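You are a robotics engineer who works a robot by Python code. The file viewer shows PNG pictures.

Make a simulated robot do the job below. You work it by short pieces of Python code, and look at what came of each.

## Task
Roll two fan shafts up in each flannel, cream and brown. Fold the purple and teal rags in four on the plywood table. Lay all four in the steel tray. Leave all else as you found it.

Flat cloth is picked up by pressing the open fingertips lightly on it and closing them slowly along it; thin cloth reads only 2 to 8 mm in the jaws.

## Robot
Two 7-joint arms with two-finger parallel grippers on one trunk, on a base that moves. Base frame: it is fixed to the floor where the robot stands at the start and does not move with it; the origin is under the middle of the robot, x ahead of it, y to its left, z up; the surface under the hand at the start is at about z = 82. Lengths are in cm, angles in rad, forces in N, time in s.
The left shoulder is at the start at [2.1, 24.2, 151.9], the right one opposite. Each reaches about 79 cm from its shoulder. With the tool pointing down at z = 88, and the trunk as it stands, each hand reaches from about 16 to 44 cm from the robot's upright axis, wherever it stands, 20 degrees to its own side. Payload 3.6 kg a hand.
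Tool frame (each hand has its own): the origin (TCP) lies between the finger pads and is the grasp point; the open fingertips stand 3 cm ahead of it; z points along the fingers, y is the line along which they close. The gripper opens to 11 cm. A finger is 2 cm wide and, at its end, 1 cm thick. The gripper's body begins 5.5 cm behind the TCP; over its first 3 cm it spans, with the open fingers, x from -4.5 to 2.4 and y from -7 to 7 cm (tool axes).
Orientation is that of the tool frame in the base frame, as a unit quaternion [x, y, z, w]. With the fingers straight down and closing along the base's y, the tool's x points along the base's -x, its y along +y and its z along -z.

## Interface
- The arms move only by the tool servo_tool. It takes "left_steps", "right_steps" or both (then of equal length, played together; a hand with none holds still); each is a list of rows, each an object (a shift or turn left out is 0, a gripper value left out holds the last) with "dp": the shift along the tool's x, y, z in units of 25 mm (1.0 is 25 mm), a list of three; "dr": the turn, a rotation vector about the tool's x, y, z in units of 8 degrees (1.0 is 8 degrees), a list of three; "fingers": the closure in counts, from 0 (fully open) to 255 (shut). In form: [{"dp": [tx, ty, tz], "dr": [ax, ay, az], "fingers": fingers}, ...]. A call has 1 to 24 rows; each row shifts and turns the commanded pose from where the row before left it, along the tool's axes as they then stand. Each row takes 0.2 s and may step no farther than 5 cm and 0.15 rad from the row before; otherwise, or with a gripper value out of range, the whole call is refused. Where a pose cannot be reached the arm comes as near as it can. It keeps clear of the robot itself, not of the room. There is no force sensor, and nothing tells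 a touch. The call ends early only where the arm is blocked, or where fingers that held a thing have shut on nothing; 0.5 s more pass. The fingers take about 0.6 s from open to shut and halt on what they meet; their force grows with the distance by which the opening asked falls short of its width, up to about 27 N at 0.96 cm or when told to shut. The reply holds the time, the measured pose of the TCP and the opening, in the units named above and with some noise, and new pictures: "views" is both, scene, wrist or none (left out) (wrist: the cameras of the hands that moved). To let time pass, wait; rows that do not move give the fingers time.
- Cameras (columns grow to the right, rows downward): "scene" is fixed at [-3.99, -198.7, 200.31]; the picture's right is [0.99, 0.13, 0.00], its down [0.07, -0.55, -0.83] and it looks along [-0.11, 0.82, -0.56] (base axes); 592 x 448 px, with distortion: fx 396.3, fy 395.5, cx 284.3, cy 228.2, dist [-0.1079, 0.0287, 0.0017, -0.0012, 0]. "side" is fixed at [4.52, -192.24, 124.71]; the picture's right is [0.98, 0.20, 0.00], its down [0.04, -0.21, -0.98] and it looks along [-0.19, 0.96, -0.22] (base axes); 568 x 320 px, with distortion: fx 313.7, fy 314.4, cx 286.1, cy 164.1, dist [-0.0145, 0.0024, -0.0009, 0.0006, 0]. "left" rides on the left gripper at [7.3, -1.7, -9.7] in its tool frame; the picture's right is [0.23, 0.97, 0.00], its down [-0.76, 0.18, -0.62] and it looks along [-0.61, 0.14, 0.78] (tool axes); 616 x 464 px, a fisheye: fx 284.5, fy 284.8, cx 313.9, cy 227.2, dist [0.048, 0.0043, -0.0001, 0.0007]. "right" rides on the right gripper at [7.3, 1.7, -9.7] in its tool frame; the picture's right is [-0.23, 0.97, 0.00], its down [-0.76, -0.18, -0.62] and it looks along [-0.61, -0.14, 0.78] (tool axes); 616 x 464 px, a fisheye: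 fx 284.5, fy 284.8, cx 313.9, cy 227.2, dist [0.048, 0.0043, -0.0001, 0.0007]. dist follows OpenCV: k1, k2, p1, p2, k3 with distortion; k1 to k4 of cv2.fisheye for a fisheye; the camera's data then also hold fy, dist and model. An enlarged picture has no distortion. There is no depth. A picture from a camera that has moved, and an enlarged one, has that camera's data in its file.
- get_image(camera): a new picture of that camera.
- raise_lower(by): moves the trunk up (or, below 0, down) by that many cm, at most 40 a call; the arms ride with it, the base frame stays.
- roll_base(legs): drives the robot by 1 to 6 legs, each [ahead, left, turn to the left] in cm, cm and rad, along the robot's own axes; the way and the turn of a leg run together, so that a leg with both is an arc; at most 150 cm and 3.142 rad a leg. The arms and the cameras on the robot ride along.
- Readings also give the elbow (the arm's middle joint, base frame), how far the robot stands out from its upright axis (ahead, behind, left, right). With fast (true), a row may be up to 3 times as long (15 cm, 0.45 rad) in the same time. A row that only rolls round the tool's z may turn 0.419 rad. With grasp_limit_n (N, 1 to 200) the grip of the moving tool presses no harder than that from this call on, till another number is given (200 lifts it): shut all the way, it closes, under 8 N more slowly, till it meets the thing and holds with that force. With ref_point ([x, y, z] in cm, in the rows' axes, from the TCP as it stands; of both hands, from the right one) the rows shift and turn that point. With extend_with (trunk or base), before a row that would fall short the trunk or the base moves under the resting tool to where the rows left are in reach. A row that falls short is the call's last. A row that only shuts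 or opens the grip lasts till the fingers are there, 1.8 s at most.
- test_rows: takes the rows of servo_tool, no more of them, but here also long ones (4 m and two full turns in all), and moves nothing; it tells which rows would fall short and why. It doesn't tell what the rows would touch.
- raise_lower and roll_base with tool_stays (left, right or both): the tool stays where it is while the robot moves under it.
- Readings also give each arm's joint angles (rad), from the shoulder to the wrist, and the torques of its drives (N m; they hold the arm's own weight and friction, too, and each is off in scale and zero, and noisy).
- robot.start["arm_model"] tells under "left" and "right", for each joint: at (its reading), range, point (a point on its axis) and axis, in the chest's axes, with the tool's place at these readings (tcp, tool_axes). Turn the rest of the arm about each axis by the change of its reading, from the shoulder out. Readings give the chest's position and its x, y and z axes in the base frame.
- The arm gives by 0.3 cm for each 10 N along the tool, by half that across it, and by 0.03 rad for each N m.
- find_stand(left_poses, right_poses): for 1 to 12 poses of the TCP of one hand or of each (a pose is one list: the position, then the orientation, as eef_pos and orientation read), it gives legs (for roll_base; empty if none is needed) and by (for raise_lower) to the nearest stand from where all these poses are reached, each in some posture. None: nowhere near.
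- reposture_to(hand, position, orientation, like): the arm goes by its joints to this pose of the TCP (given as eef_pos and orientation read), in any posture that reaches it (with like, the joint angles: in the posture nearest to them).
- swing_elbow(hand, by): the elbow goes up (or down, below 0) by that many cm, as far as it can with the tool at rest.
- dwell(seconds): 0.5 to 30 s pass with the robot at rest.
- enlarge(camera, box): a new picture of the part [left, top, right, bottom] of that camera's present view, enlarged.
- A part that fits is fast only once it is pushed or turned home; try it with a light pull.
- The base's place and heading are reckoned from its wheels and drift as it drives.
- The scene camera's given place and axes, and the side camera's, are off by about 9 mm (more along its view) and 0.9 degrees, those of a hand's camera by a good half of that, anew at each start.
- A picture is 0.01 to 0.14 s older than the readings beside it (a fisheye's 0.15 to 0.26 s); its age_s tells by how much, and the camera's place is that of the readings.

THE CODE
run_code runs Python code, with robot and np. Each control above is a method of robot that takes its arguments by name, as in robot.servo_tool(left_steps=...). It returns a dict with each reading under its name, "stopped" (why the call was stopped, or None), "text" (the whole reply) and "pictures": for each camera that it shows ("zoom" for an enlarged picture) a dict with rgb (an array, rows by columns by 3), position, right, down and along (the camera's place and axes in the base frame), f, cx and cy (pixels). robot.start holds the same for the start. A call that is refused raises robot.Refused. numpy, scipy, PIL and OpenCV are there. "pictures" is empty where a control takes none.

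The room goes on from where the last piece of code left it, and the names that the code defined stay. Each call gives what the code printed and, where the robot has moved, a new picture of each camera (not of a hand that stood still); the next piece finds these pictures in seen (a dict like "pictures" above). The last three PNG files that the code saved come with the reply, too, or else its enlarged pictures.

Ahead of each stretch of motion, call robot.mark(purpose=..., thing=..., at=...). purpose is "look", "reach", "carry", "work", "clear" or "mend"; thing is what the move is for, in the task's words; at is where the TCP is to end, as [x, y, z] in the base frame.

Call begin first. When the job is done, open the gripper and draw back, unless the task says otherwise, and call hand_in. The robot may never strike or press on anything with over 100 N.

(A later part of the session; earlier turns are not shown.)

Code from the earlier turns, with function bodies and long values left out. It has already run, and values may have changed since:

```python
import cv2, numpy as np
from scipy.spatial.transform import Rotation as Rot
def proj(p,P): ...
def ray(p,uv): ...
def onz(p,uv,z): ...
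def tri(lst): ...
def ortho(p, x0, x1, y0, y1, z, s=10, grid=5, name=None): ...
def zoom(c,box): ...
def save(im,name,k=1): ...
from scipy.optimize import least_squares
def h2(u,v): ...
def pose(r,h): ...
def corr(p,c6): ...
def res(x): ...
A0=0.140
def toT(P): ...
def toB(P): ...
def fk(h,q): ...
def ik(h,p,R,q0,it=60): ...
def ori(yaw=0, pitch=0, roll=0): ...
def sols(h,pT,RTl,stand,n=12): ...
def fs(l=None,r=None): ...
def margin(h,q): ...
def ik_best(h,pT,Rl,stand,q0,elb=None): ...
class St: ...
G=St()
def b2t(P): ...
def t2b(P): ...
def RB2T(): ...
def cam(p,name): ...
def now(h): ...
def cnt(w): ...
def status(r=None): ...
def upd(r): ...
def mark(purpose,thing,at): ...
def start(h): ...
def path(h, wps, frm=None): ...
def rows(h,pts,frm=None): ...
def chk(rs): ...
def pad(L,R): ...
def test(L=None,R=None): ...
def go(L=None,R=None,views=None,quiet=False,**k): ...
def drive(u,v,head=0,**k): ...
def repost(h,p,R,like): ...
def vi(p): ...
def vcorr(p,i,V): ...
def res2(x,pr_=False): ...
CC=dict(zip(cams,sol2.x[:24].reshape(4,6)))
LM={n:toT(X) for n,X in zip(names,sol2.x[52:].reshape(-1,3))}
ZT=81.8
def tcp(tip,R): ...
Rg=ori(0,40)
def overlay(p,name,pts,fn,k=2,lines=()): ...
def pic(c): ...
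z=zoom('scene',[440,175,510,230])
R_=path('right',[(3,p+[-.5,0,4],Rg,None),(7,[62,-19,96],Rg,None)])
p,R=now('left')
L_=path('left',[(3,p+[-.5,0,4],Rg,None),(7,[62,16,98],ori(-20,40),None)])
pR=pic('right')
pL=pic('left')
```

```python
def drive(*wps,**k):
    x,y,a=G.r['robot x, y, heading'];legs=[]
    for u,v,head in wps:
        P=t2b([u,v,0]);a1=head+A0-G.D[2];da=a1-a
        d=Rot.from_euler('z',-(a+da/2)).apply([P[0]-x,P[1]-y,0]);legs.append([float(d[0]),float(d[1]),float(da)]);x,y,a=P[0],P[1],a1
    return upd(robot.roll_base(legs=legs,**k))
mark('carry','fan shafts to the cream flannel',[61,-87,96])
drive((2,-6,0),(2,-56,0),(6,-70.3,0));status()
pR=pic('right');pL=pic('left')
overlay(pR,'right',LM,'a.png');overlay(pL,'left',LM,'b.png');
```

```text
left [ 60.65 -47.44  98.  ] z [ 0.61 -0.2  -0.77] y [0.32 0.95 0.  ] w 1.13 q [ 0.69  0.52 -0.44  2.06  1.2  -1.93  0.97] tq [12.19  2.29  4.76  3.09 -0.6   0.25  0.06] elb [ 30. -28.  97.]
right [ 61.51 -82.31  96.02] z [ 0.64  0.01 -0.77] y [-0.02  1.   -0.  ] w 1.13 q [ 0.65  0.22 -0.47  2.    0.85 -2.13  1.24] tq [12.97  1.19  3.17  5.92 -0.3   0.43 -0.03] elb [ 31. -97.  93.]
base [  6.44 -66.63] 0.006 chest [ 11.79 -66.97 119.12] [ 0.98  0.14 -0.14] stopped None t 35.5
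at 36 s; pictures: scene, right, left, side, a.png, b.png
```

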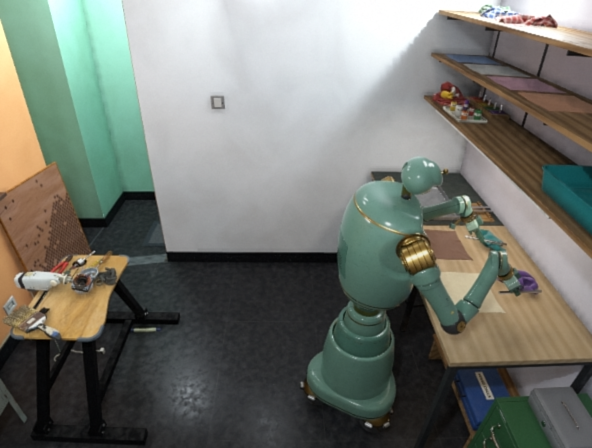

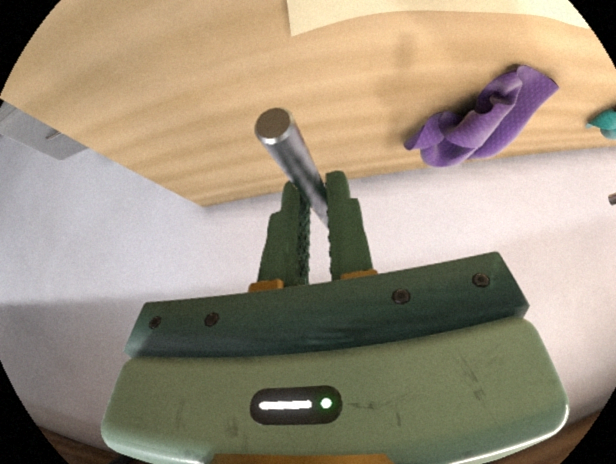

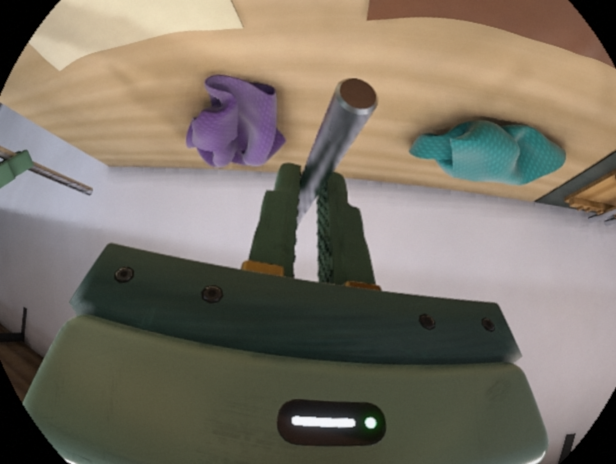

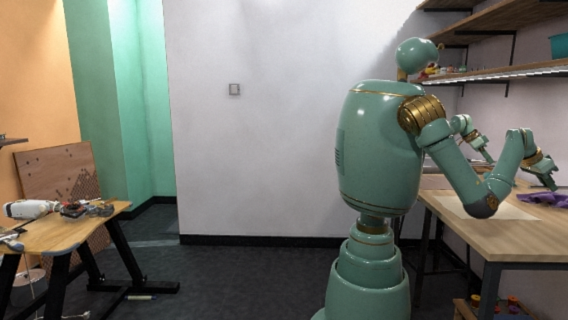

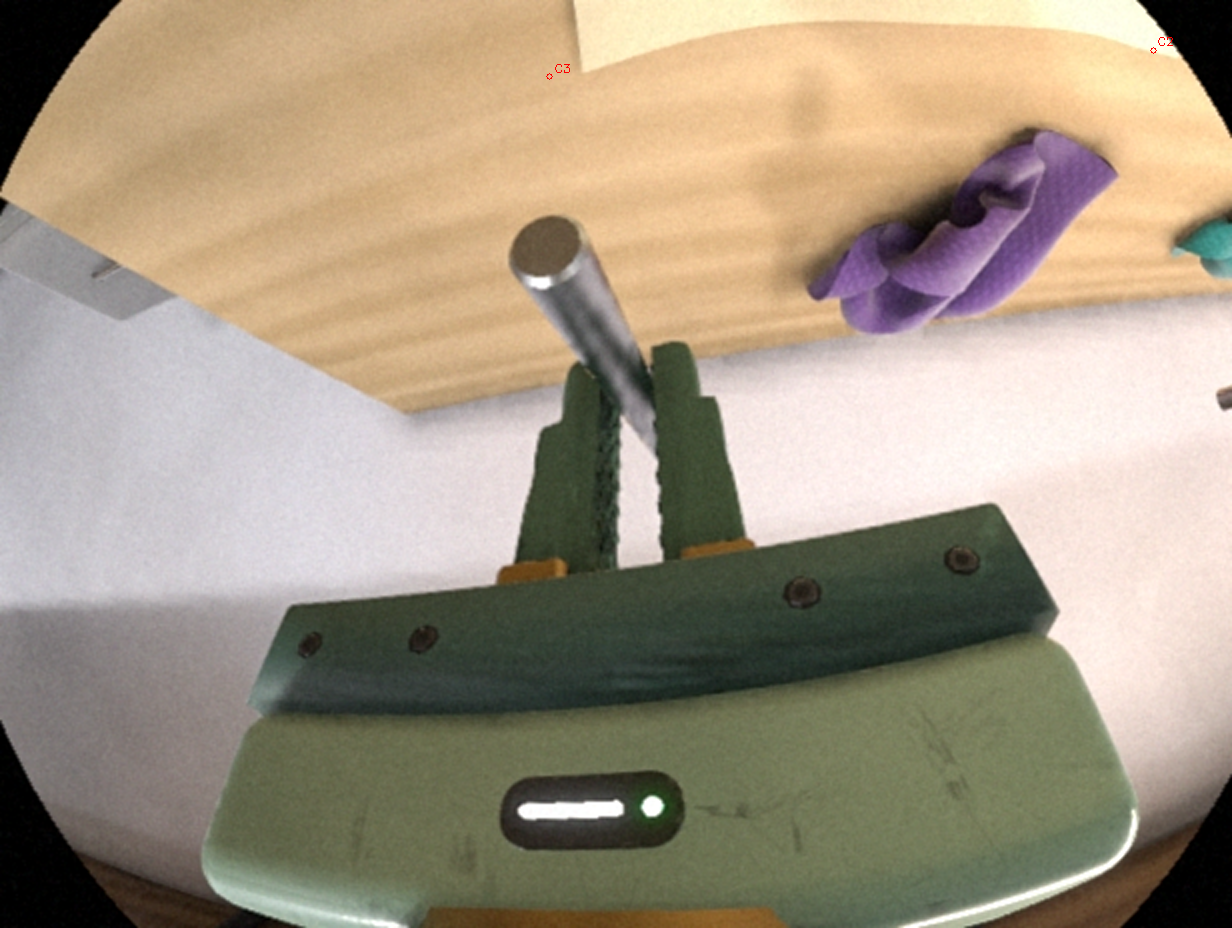

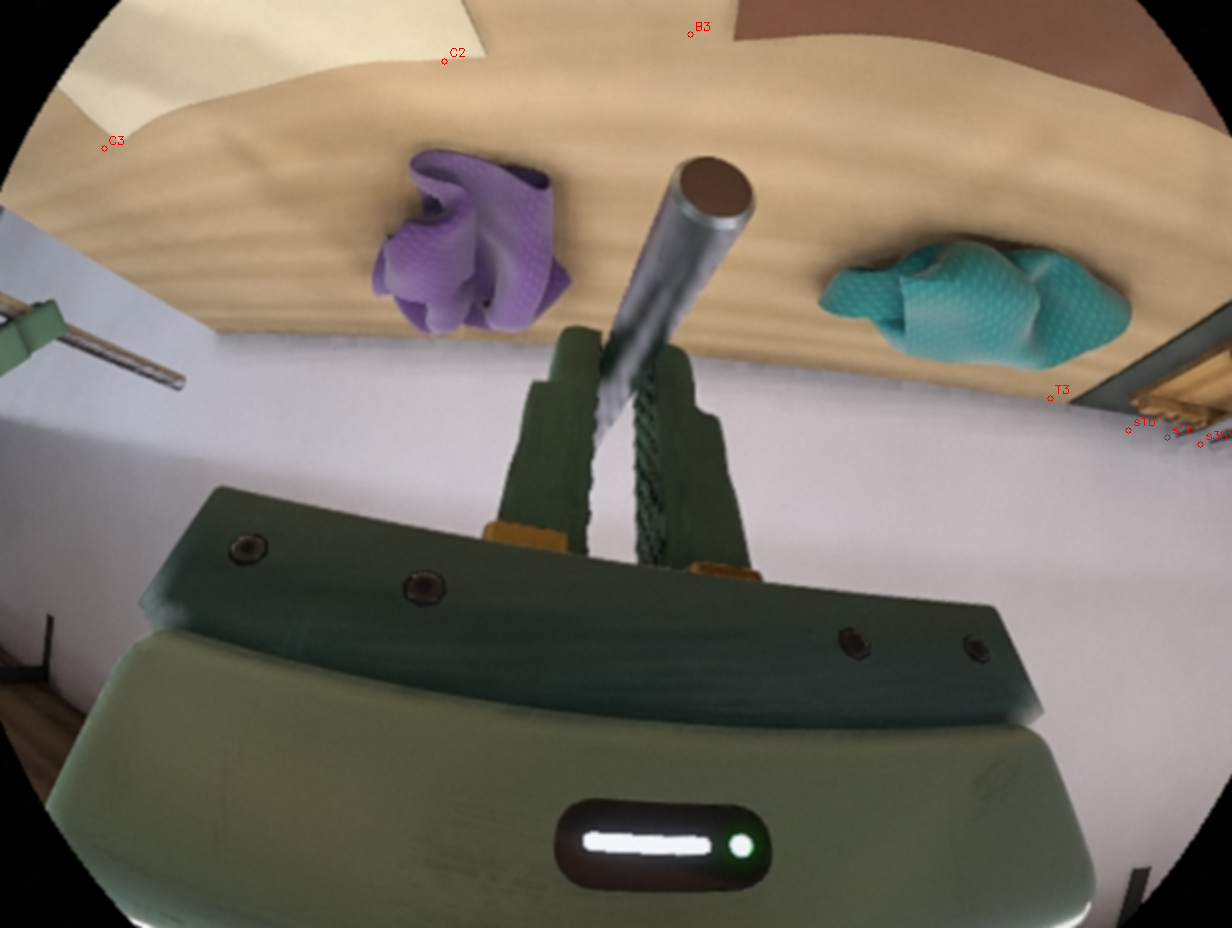

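```python
HO={'left':np.array([0,-.45,0]),'right':np.zeros(3)}
def now(h):
    p,R=pose(G.r,h);return b2t(p)+HO[h],RB2T()*R
def cam(p,name):
    if p.get('done'): return p
    q=corr(p,CC[name]);q['done']=True
    if name in('scene','side'):
        for k in('position','right','down','along'): q[k]=toT(np.array(q[k],float))
    else:
        q['position']=b2t(q['position'])+HO[name]
        for k in('right','down','along'): q[k]=RB2T().apply(np.array(q[k],float))
    return q
def repost(h,p,R,like): return upd(robot.reposture_to(hand=h,position=t2b(np.array(p)-HO[h]).tolist(),orientation=(RB2T().inv()*R).as_quat().tolist(),like=[float(x) for x in like]))
def fitD(lst):
    D0=G.D.copy()
    def f(x):
        G.D=x;r=[]
        for p,nm,uv,P in lst: r+=list(proj(cam(p,nm),P)[0]-uv)
        return np.r_[r,(x[2]-D0[2])/.01]
    s=least_squares(f,D0,x_scale=[1,1,.01],loss='soft_l1');G.D=s.x.copy();print('D',G.D[:2],round(G.D[2],4),np.round(f(s.x),1))
fitD([(pR,'right',h2(583,71),LM['C3']),(pR,'right',h2(1175,57),LM['C2']),(pL,'left',h2(486,56),LM['C2']),(pL,'left',h2(120,138),LM['C3']),(pL,'left',h2(733,41),LM['B3']),(pL,'left',h2(1068,404),LM['T3'])])
RAG=[cam(pR,'right'),cam(pL,'left')]
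print(onz(RAG[0],h2(405,412),ZT),onz(RAG[1],h2(216,331),ZT))
status()
z=zoom('side',[500,150,568,205]);save(z,'a.png',2)
ortho(RAG[1],55,96,-90,-10,83,s=12,name='b.png');
```

```text
D [-0.17 -1.31] 0.0002 [ 1.6 -0.1 -2.2 -1.2 -1.3  1.2 -0.4  3.1  2.5 -1.  -1.3 -1.5  0. ]
[[  93.76 -107.84   81.8 ]] [[  92.79 -106.59   81.8 ]]
left [ 60.49 -49.2   98.  ] z [ 0.61 -0.2  -0.77] y [0.32 0.95 0.  ] w 1.13 q [ 0.69  0.52 -0.44  2.06  1.2  -1.93  0.97] tq [12.19  2.29  4.76  3.09 -0.6   0.25  0.06] elb [ 30. -30.  97.]
right [ 61.35 -83.62  96.02] z [ 0.64  0.01 -0.77] y [-0.02  1.   -0.  ] w 1.13 q [ 0.65  0.22 -0.47  2.    0.85 -2.13  1.24] tq [12.97  1.19  3.17  5.92 -0.3   0.43 -0.03] elb [ 31. -98.  93.]
base [  6.27 -67.95] 0.006 chest [ 11.63 -68.29 119.12] [ 0.98  0.14 -0.14] stopped None t 35.5
at 36 s; pictures: a.png, b.png
```

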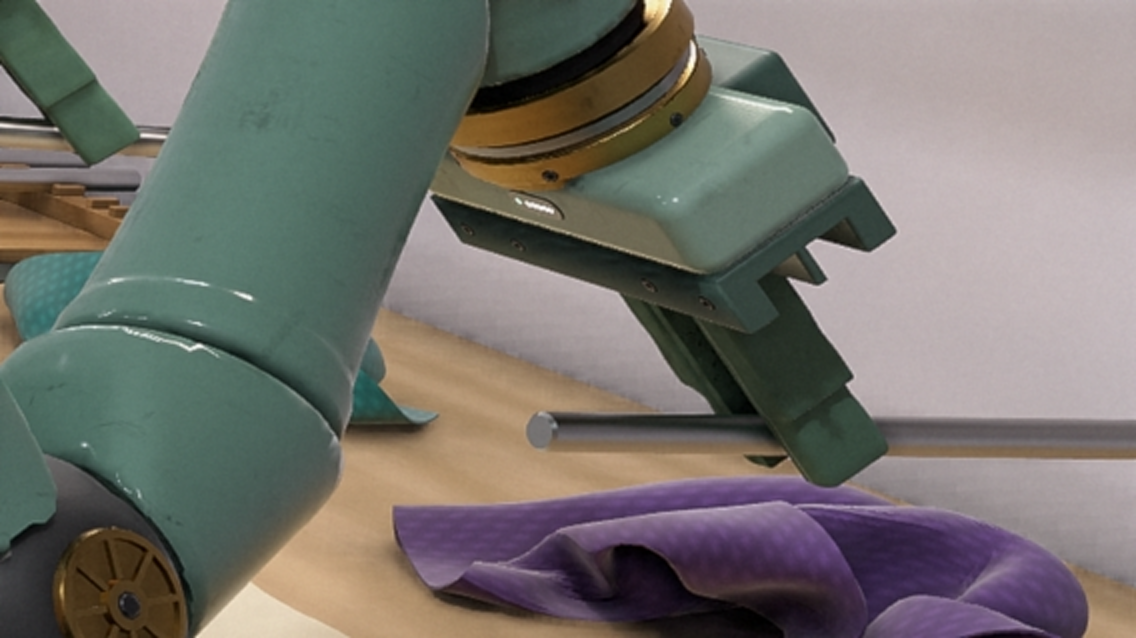

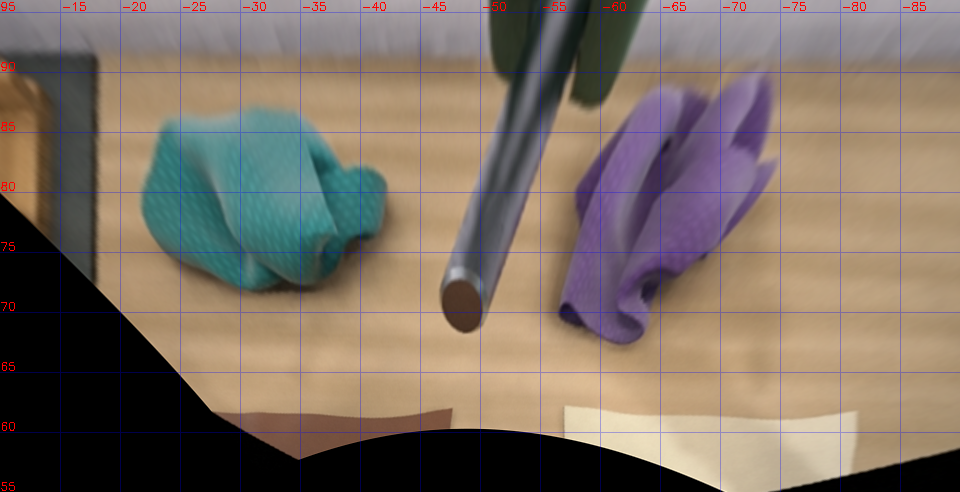

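```python
LM['T6']=np.array([93.8,-107.9,81.8])
YW=-1.5
Rp=ori(90+YW,40)
tipR=np.array([55.3,-70.4-1.65,82.0+.65+.2])
R_=path('right',[(12,tcp(tipR+[0,0,5],Rp),Rp,None),(3,tcp(tipR+[0,0,.8],Rp),Rp,None),(2,tcp(tipR,Rp),Rp,None)])
test(R=R_)
mark('carry','fan shaft onto the cream flannel',R_[-1][0]);go(R=R_);status()
pR=pic('right');save(pR,'a.png',2)
z=zoom('side',[450,175,540,230]);save(z,'b.png',2)
```

```text
right 17 (np.float64(1.71), np.float64(0.127)) every row is in reach
right err [-0.    0.12  0.09] 0.3 w 1.13
left [ 60.42 -49.08  98.03] z [ 0.61 -0.2  -0.77] y [0.32 0.95 0.  ] w 1.13 q [ 0.69  0.52 -0.44  2.06  1.2  -1.93  0.97] tq [11.53  2.43  4.88  3.19 -0.55  0.39 -0.02] elb [ 30. -30.  97.]
right [ 55.25 -73.86  85.24] z [ 0.02  0.64 -0.77] y [-1.    0.03 -0.  ] w 1.13 q [ 0.65  0.31 -0.56  1.61  1.62 -1.74 -0.37] tq [12.9   1.45  3.71  5.55  0.31  0.61  0.  ] elb [  30. -100.   94.]
base [  6.26 -67.9 ] 0.006 chest [ 11.53 -68.11 119.16] [ 0.98  0.14 -0.14] stopped None t 39.2
at 39 s; pictures: scene, right, side, a.png, b.png
```

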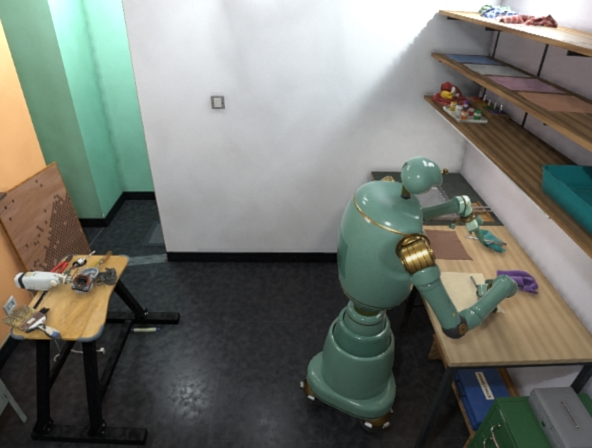

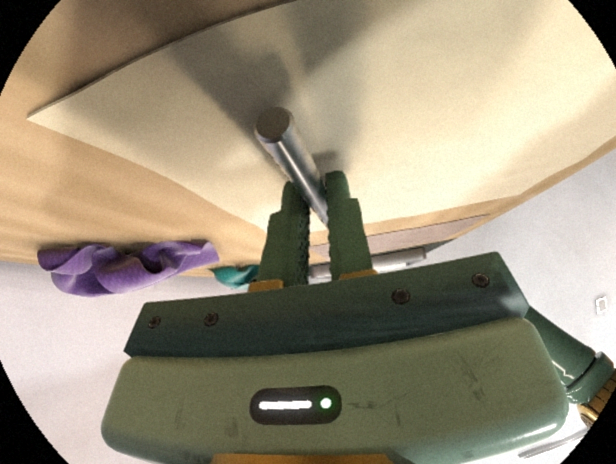

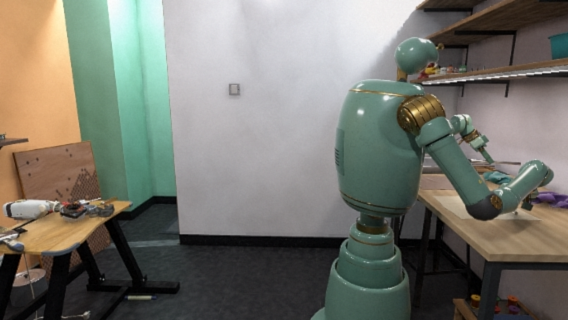

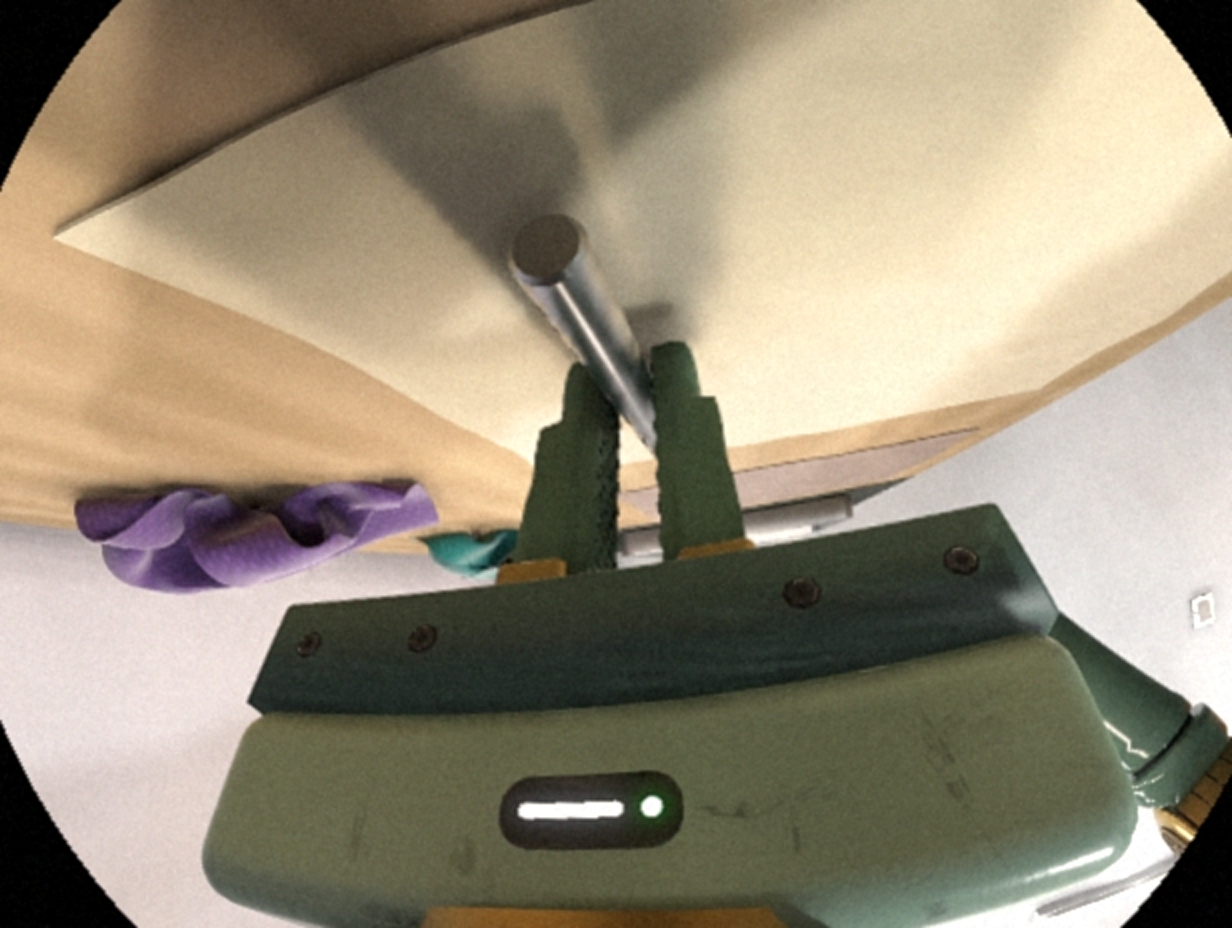

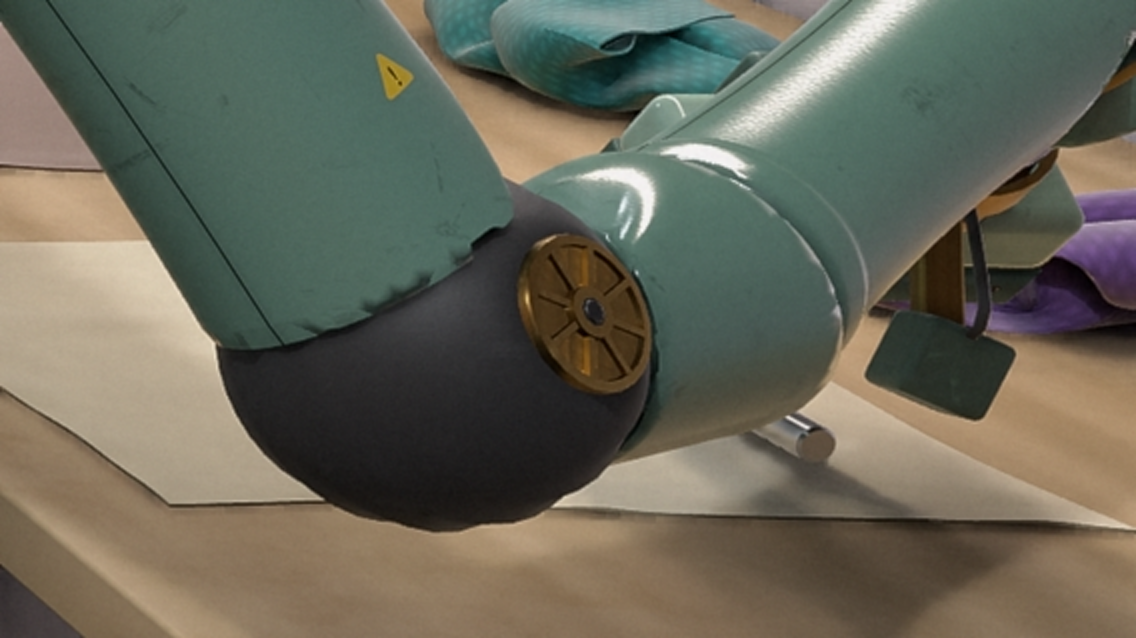

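```python
p,R=now('right')
mark('carry','fan shaft onto the cream flannel',p)
q=p+[0,0,-.15]
go(R=[(q,Rp,None),(q,Rp,2.0),(q,Rp,None)])
RvR=ori(90+YW,0);RvL=ori(-90+YW,0);Lp=ori(-90+YW,40)
R_=path('right',[(2,q+[0,0,3],Rp,None),(7,[60.5,-81,95],RvR,4.5)])
tipL=np.array([52.7,-70.35+1.65,82.0+.65+.15])
L_=path('left',[(3,None,None,None),(10,tcp(tipL+[-.3,0,5.5],Lp),Lp,None),(3,tcp(tipL+[-.1,0,1.8],Lp),Lp,None)])
test(L_,R_)
mark('carry','fan shaft onto the cream flannel',L_[-1][0]);go(L_,R_);status()
pR=pic('right');pL=pic('left');save(pR,'a.png',2);save(pL,'b.png',2)
ortho(cam(pR,'right'),35,70,-90,-52,82.6,s=20,grid=2,name='c.png');
```

```text
right err [-0.01 -0.01  0.13] 0.4 w 1.94
left 16 (np.float64(3.01), np.float64(0.127)) right 16 (np.float64(2.26), np.float64(0.1)) every row is in reach
left err [ 0.05 -0.07  0.  ] 0.3 w 1.13
right err [-0.03 -0.03 -0.16] 0.3 w 4.45
left [ 52.7  -66.84  86.9 ] z [-0.02 -0.64 -0.77] y [ 1.   -0.02  0.  ] w 1.13 q [ 0.68  0.28 -0.67  1.68  1.62 -1.74 -0.27] tq [12.53 -2.34  4.05  4.12  0.73  0.56  0.03] elb [ 31. -37.  94.]
right [ 60.47 -81.03  94.84] z [-0. -0. -1.] y [-1.    0.03  0.  ] w 4.45 q [ 1.25  0.37 -1.01  1.47  1.98 -2.39  0.26] tq [16.52  1.28  5.88  3.45 -0.06  0.08  0.  ] elb [  41. -101.  107.]
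base [  6.26 -67.9 ] 0.006 chest [ 11.56 -68.13 119.14] [ 0.98  0.14 -0.14] stopped None t 43.8
at 44 s; pictures: scene, right, left, side, a.png, b.png, c.png
```

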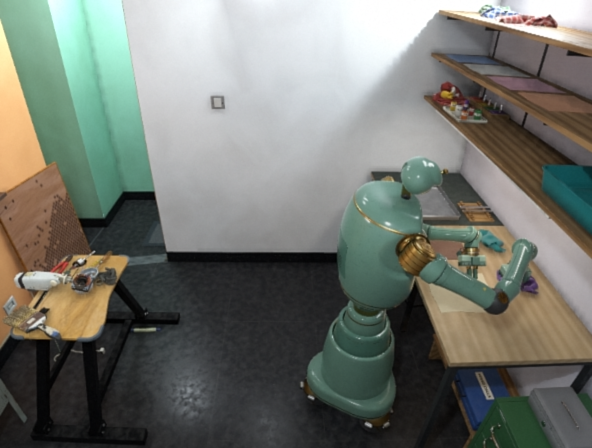

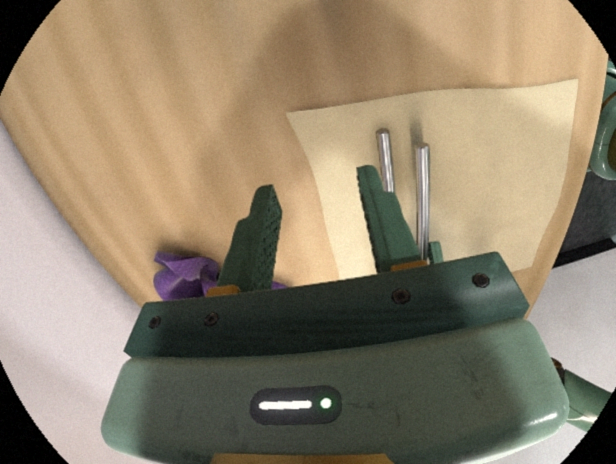

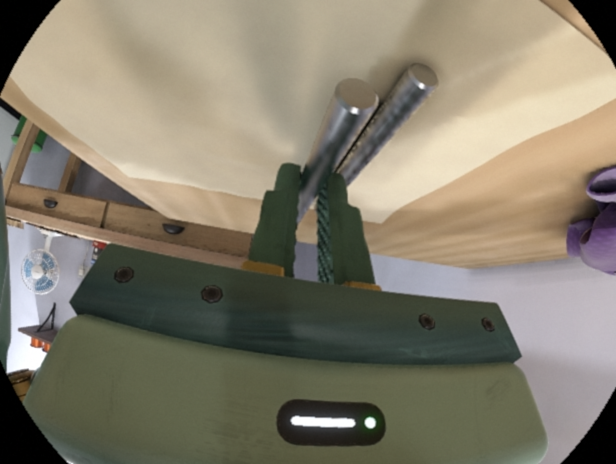

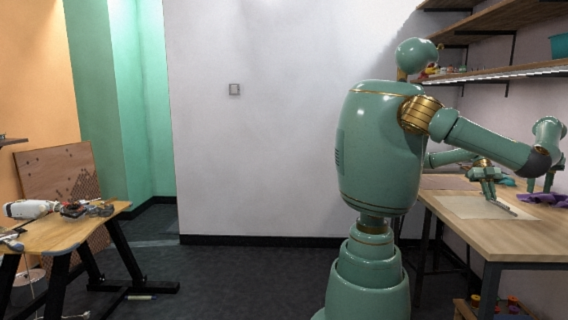

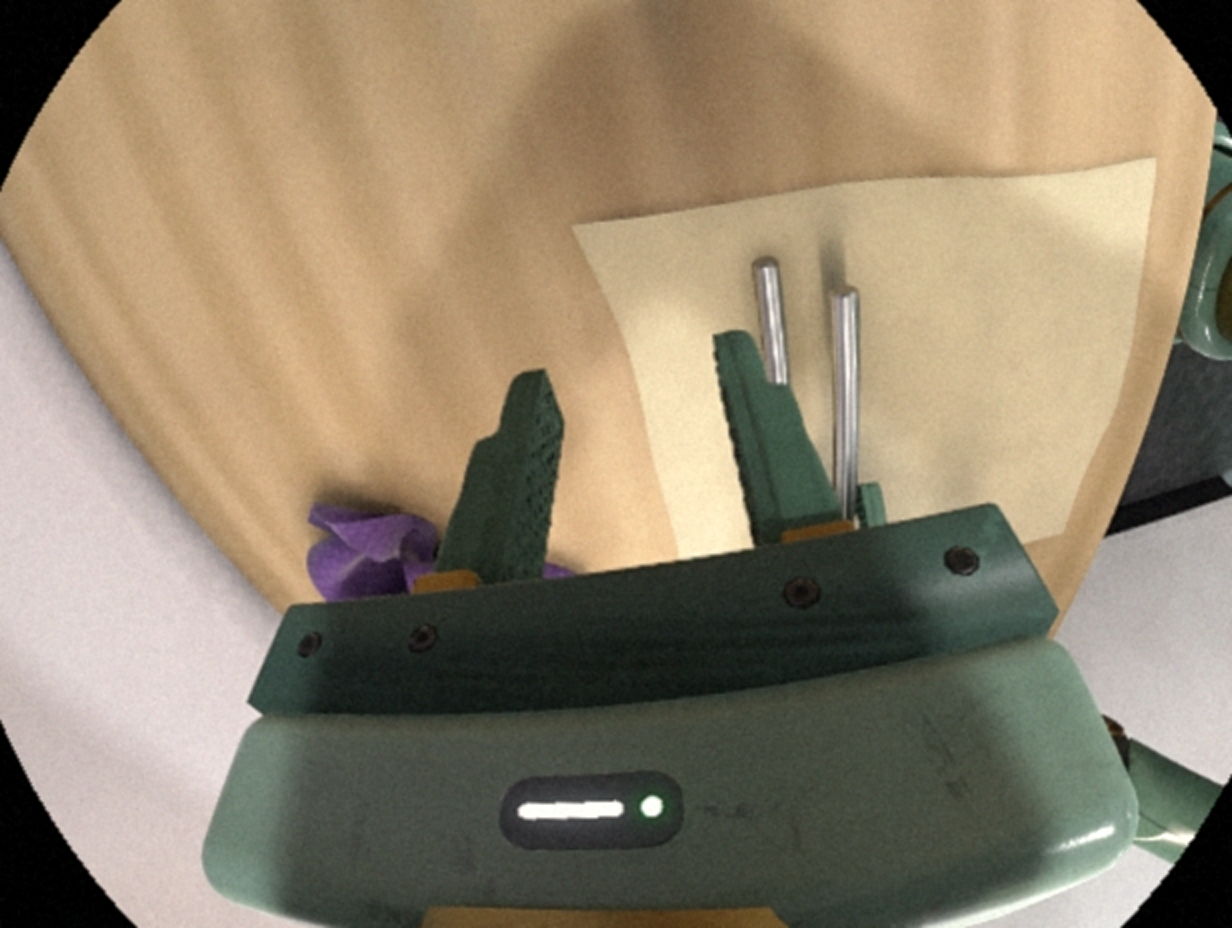

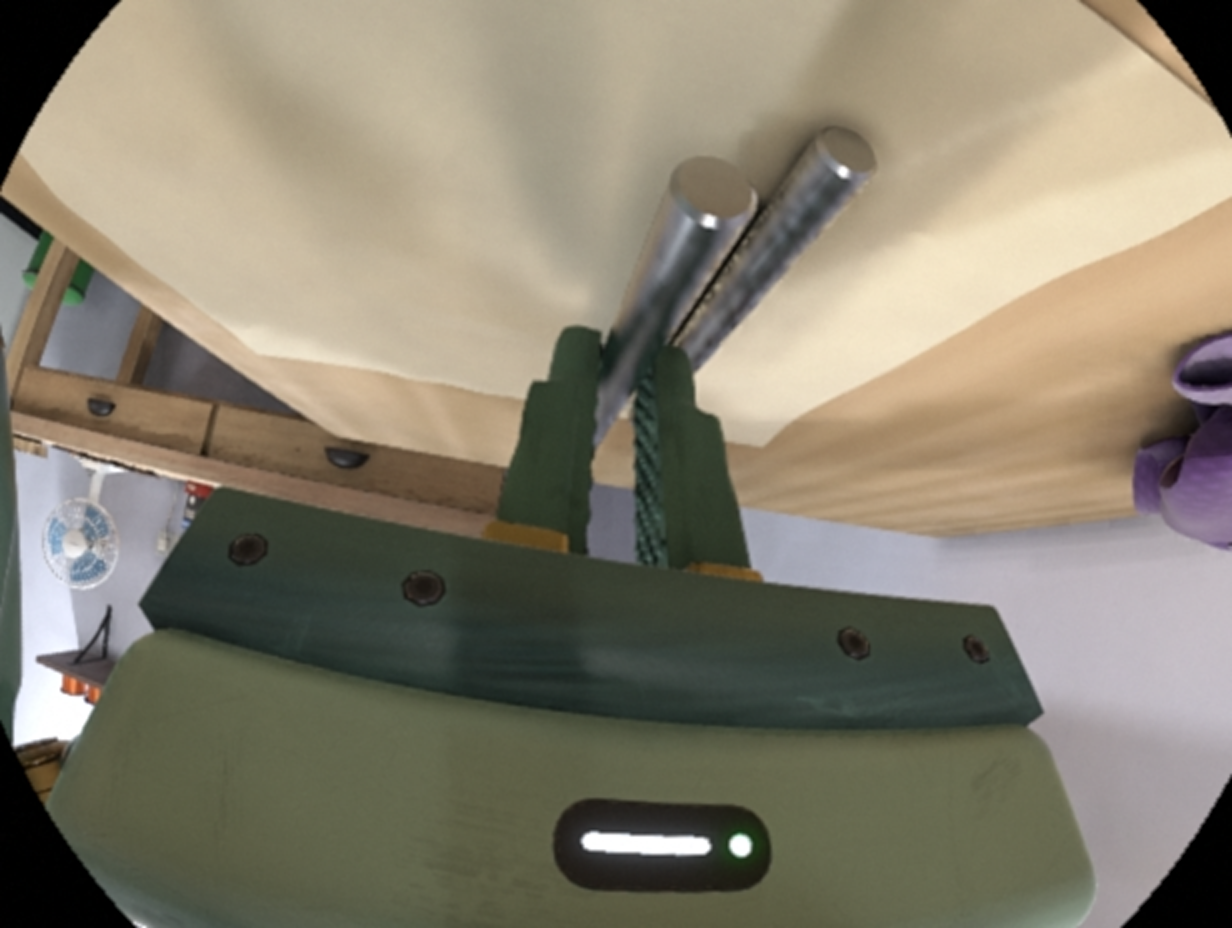

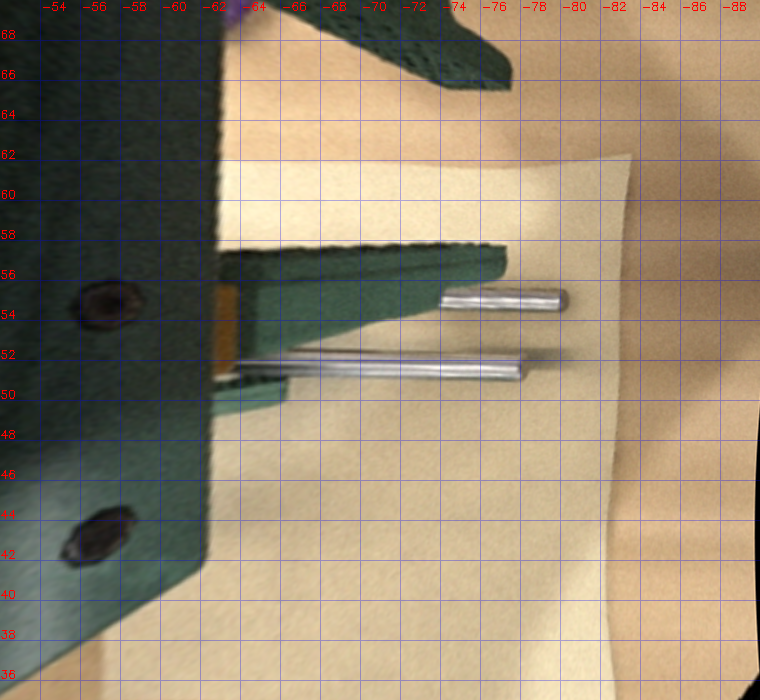

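```python
cR,cL=cam(pR,'right'),cam(pL,'left')
print('first: right end',onz(cR,h2(766,263),82.6),'left end',onz(cL,h2(845,150),82.6))
pl_,Rl_=now('left');tp=pl_+Rl_.apply([0,0,3]);print('tip',tp)
zs_=tp[2]+.35
print('held: right end',onz(cR,h2(846,292),zs_),'left end',onz(cL,h2(713,187),zs_))
print('C3 by right',onz(cR,h2(572,225),82),'C4',onz(cR,h2(1156,158),82))
```

```text
first: right end [[ 54.92 -80.11  82.6 ]] left end [[ 55.23 -61.53  82.6 ]]
tip [ 52.66 -68.76  84.59]
held: right end [[ 52.26 -79.23  84.94]] left end [[ 52.87 -60.66  84.94]]
C3 by right [[ 62.39 -83.42  82.  ]] C4 [[ 33.96 -82.56  82.  ]]
at 44 s; pictures: none, as the robot has not moved
```

```python
tipL=np.array([52.7,-69.35,82.72])
q=tcp(tipL,Lp)
L_=path('left',[(3,q,Lp,None),(1,q,Lp,None),(1,q,Lp,1.7),(1,q,Lp,None)])
mark('carry','fan shaft onto the cream flannel',q);go(L_)
L_=path('left',[(2,q+[0,0,3],Lp,None),(6,tcp([60.3,-63.5,87],RvL),RvL,3.0)])
R_=path('right',[(3,None,None,None),(5,tcp([60,-77.5,87],RvR),RvR,3.0)])
test(L_,R_)
mark('reach','far edge of the cream flannel',L_[-1][0]);go(L_,R_);status()
pR=pic('right');pL=pic('left')
a=ortho(cam(pR,'right'),46,68,-88,-66,82.0,s=25,grid=1)
b=ortho(cam(pL,'left'),46,68,-75,-53,82.0,s=25,grid=1)
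save(np.hstack([b,a]),'a.png')
```

```text
left err [-0.01  0.05 -0.03] 0.2 w 1.73
left 8 (np.float64(2.36), np.float64(0.116)) right 8 (np.float64(1.87), np.float64(0.001)) every row is in reach
left err [ 0.06  0.   -0.  ] 0.4 w 3.03
right err [ 0.07 -0.06  0.  ] 0.4 w 2.95
left [ 60.36 -63.5   90.  ] z [ 0.01 -0.   -1.  ] y [ 1.   -0.03  0.01] w 3.03 q [ 1.17  0.14 -1.01  1.29  1.72 -2.27  0.13] tq [14.6  -2.43  5.37  2.81 -0.12  0.    0.01] elb [ 41. -42. 104.]
right [ 60.07 -77.56  90.  ] z [ 0.01 -0.   -1.  ] y [-1.    0.03 -0.01] w 2.95 q [ 1.14  0.26 -0.98  1.4   1.77 -2.31  0.19] tq [16.38  0.95  5.34  4.02  0.03  0.08 -0.03] elb [ 40. -98. 103.]
base [  6.26 -67.9 ] 0.006 chest [ 11.56 -68.13 119.15] [ 0.98  0.14 -0.14] stopped None t 48.3
at 48 s; pictures: scene, right, left, side, a.png
```

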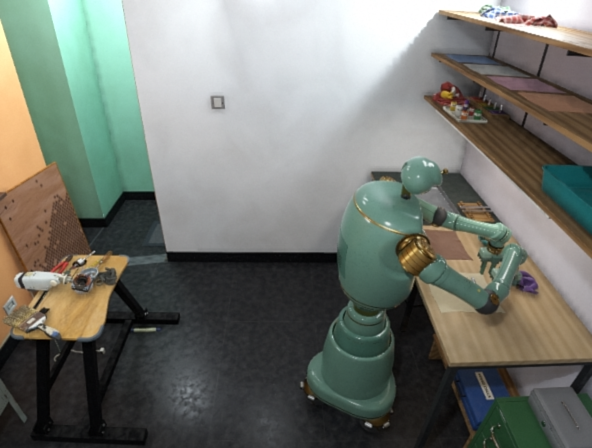

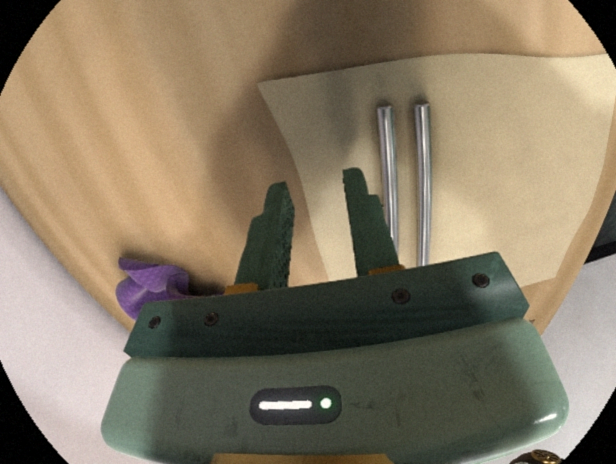

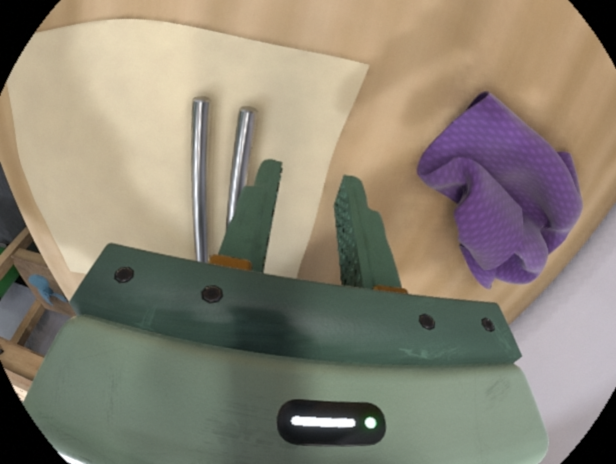

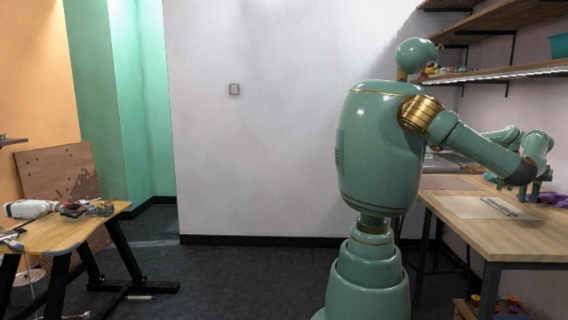

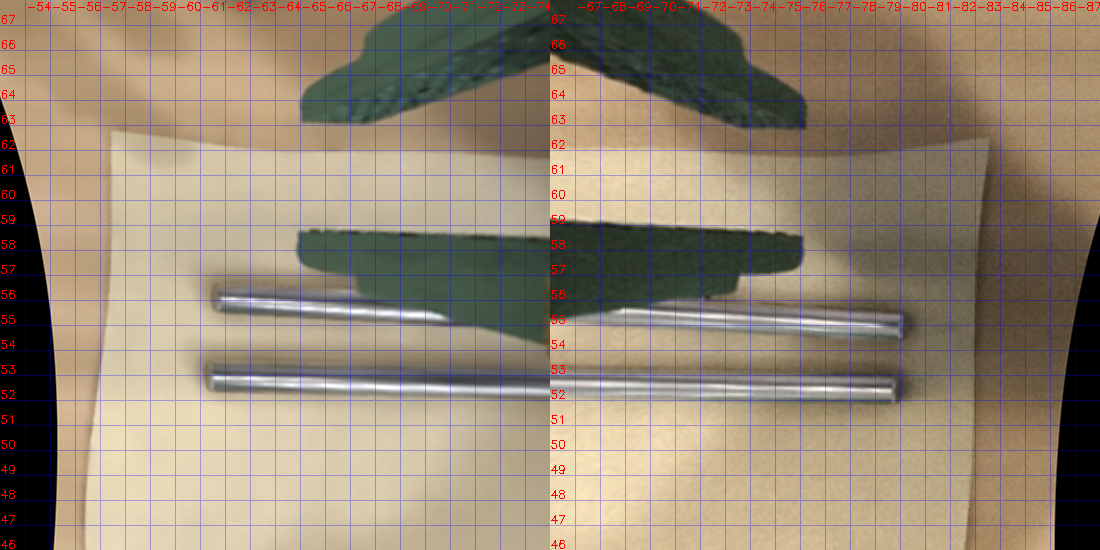

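```python
def tq(h,n=1): return np.array(G.r[h+'_joint torques'])
PL=np.array([60.0,-63.5,81.8]);PR=np.array([59.8,-77.5,81.8])
L_=path('left',[(3,tcp(PL+[0,0,.8],RvL),RvL,None),(2,tcp(PL,RvL),RvL,None)])
R_=path('right',[(3,tcp(PR+[0,0,.8],RvR),RvR,None),(2,tcp(PR,RvR),RvR,None)])
mark('reach','far edge of the cream flannel',L_[-1][0]);go(L_,R_);status()
def wz(h,box=(230,120,400,248)): return zoom(h,box)
def both(name='a.png',box=(210,100,420,258)):
    a=wz('left',box);b=wz('right',box);save(np.hstack([a['rgb'],b['rgb']]),name);return a,b
both()
z=zoom('side',[490,170,560,225]);save(z,'b.png',2)
```

```text
left err [-0.1  -0.06  0.29] 0.2 w 3.03
right err [-0.03  0.03  0.57] 0.4 w 2.94
left [ 59.9  -63.56  85.09] z [-0.  0. -1.] y [ 1.   -0.03 -0.  ] w 3.03 q [ 1.09  0.12 -1.02  1.22  1.56 -2.13 -0.01] tq [11.77 -3.33  3.72  2.38  0.1   0.29  0.01] elb [ 40. -43. 102.]
right [ 59.77 -77.47  85.37] z [ 0.  0. -1.] y [-1.    0.02 -0.  ] w 2.94 q [ 1.05  0.24 -0.97  1.34  1.6  -2.17  0.04] tq [10.19  0.74  2.13  3.18  0.33  0.47  0.03] elb [ 39. -97. 101.]
base [  6.25 -67.9 ] 0.006 chest [ 11.38 -68.16 119.17] [ 0.98  0.14 -0.14] stopped None t 49.5
at 50 s; pictures: scene, right, left, side, a.png, b.png
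```

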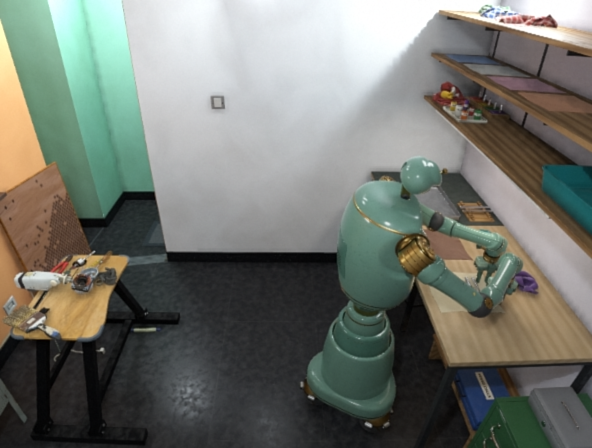

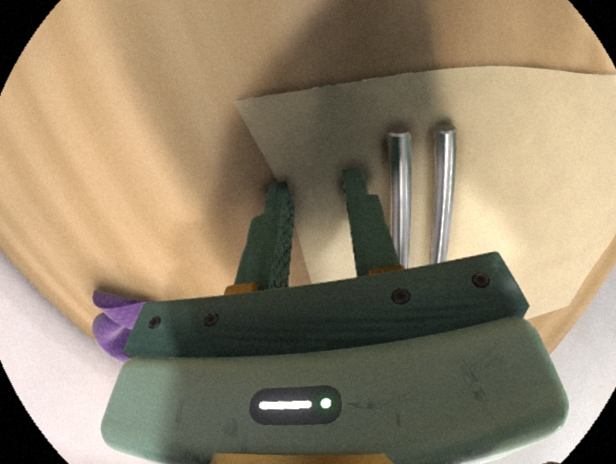

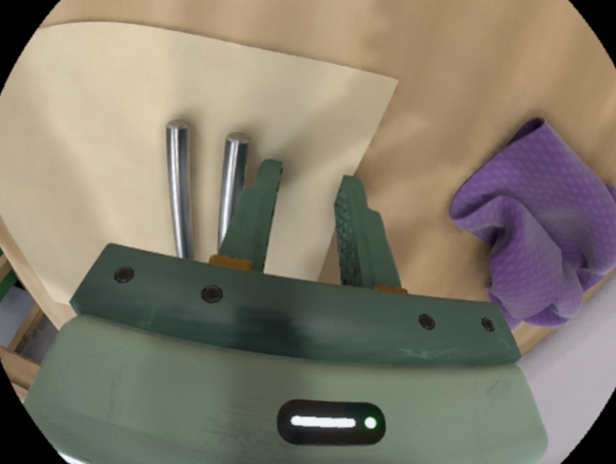

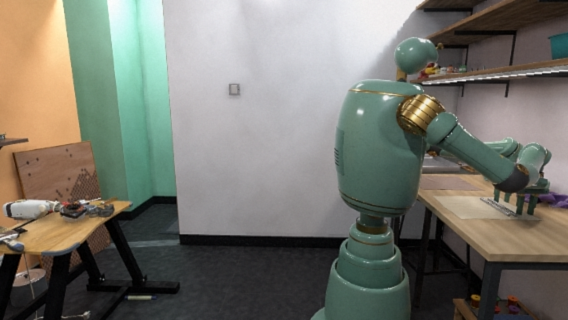

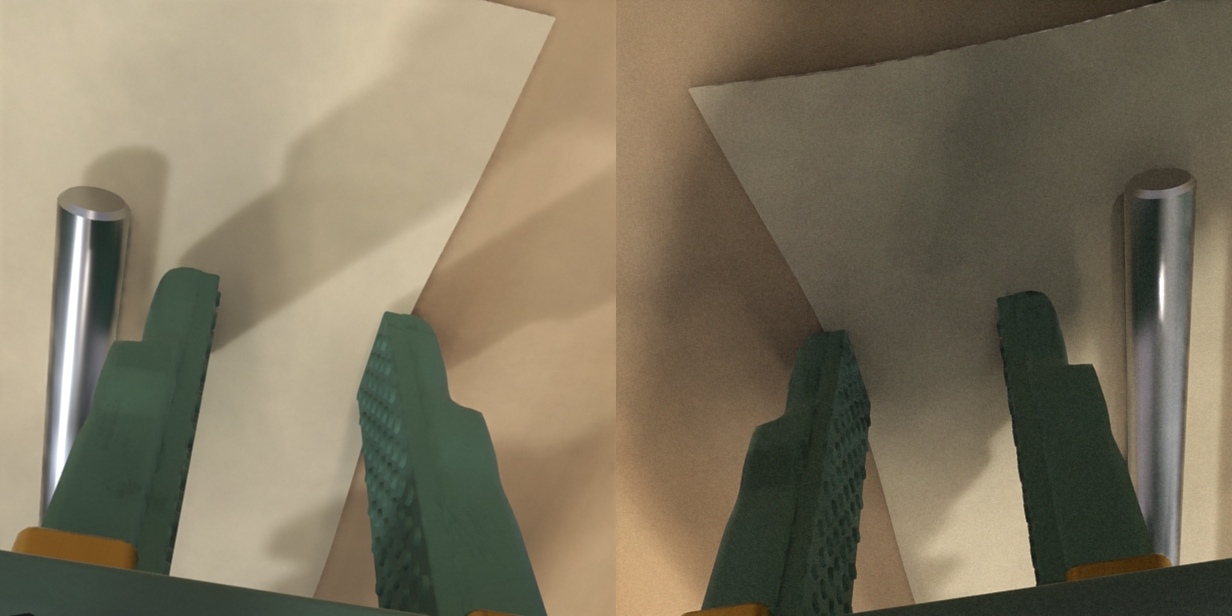

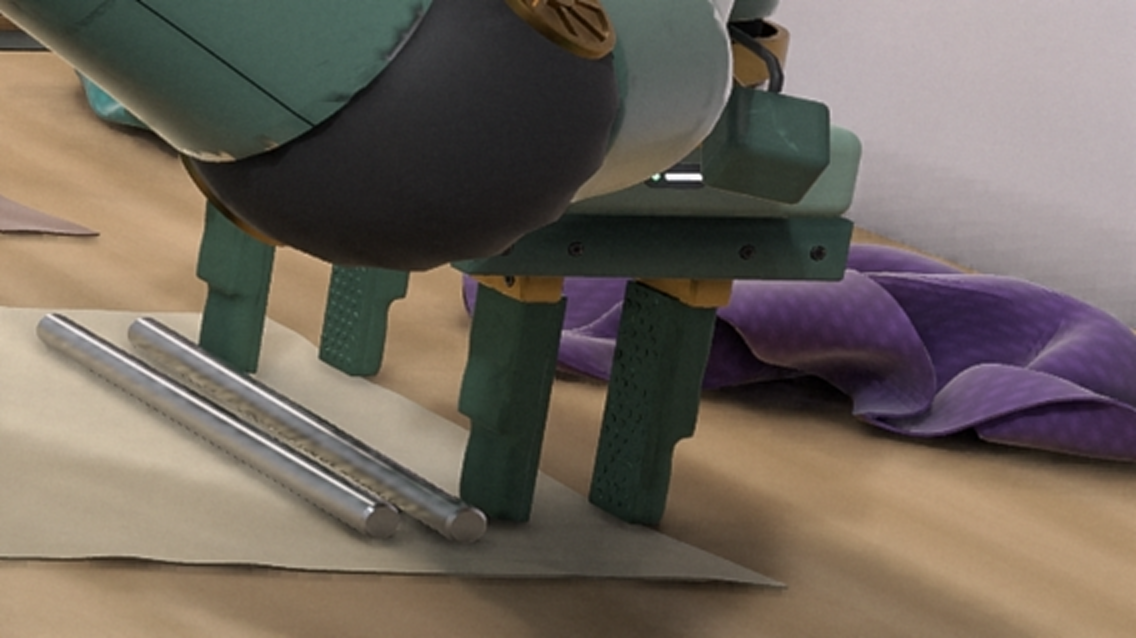

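```python
def rows(h,pts,frm=None):
    p,R=frm or start(h);out=[]
    for p1,R1,w in pts:
        d={'dp':(R.inv().apply(p1-p)/2.5).tolist(),'dr':(np.degrees((R.inv()*R1).as_rotvec())/8).tolist()}
        if w is not None: d['fingers']=cnt(w)
        out.append(d);p,R=p1,R1
    return out
def go(L=None,R=None,views=None,quiet=False,**k):
    L,R=pad(L,R);n=len(L or R)
    for h,P in(('left',L),('right',R)):
        if P:
            a,b=chk(rows(h,P));assert k.get('fast') or (a<=5 and b<=.15),(h,a,b)
    nc=int(np.ceil(n/24));cuts=np.round(np.linspace(0,n,nc+1)).astype(int)
    for i,j in zip(cuts[:-1],cuts[1:]):
        kw=dict(k)
        for h,P in(('left',L),('right',R)):
            if P: kw[h+'_steps']=rows(h,P[i:j])
        if views and j==n: kw['views']=views
        r=robot.servo_tool(**kw);G.r=r
        short='out of reach' in r['text'] or 'fell short' in r['text']
        for h,P in(('left',L),('right',R)):
            if P:
                G.cmd[h]=(np.array(P[j-1][0],float),P[j-1][1])
                for x in kw[h+'_steps']: G.fing[h]=x.get('fingers',G.fing[h])
                if not quiet: print(h,'err',now(h)[0]-P[j-1][0],round(np.degrees((now(h)[1].inv()*P[j-1][1]).magnitude()),1),'w',r[h+'_grip_width'])
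        if r['stopped'] or short:
            print('STOPPED',r['stopped'],[l for l in r['text'].split('\n') if 'reach' in l or 'short' in l]);G.cmd={};break
    return r
HO['left']=np.array([0,-.45,-.1]);HO['right']=np.array([0,0,-.37])
G.cmd={'left':(tcp(PL+[0,0,-.1],RvL),RvL),'right':(tcp(PR+[0,0,-.37],RvR),RvR)}
L_=path('left',[(1,tcp([60.0,-63.5,81.75],RvL),RvL,None),(6,tcp([58.9,-63.5,81.8],RvL),RvL,0),(1,None,None,None)])
R_=path('right',[(1,tcp([59.8,-77.5,81.75],RvR),RvR,None),(6,tcp([58.7,-77.5,81.8],RvR),RvR,0),(1,None,None,None)])
mark('work','pinch the edge of the cream flannel',L_[-1][0]);go(L_,R_);status()
both()
z=zoom('side',[490,170,560,225]);save(z,'b.png',2)
```

```text
left err [ 0.01 -0.03  0.18] 0.3 w 0.22
right err [0.05 0.04 0.19] 0.7 w 0.81
left [ 58.91 -63.53  84.98] z [-0. -0. -1.] y [ 1.   -0.03 -0.  ] w 0.22 q [ 1.07  0.14 -1.02  1.29  1.58 -2.15  0.05] tq [12.67 -2.08  4.04  1.98  0.01 -0.15  0.05] elb [ 39. -42. 101.]
right [ 58.75 -77.46  84.99] z [-0.    0.01 -1.  ] y [-1.    0.02  0.  ] w 0.81 q [ 1.03  0.26 -0.98  1.4   1.63 -2.19  0.08] tq [12.38  1.24  3.51  3.45  0.18 -0.02  0.03] elb [ 39. -98. 101.]
base [  6.26 -67.9 ] 0.006 chest [ 11.52 -68.14 119.16] [ 0.98  0.14 -0.14] stopped None t 56.8
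at 57 s; pictures: scene, right, left, side, a.png, b.png
```

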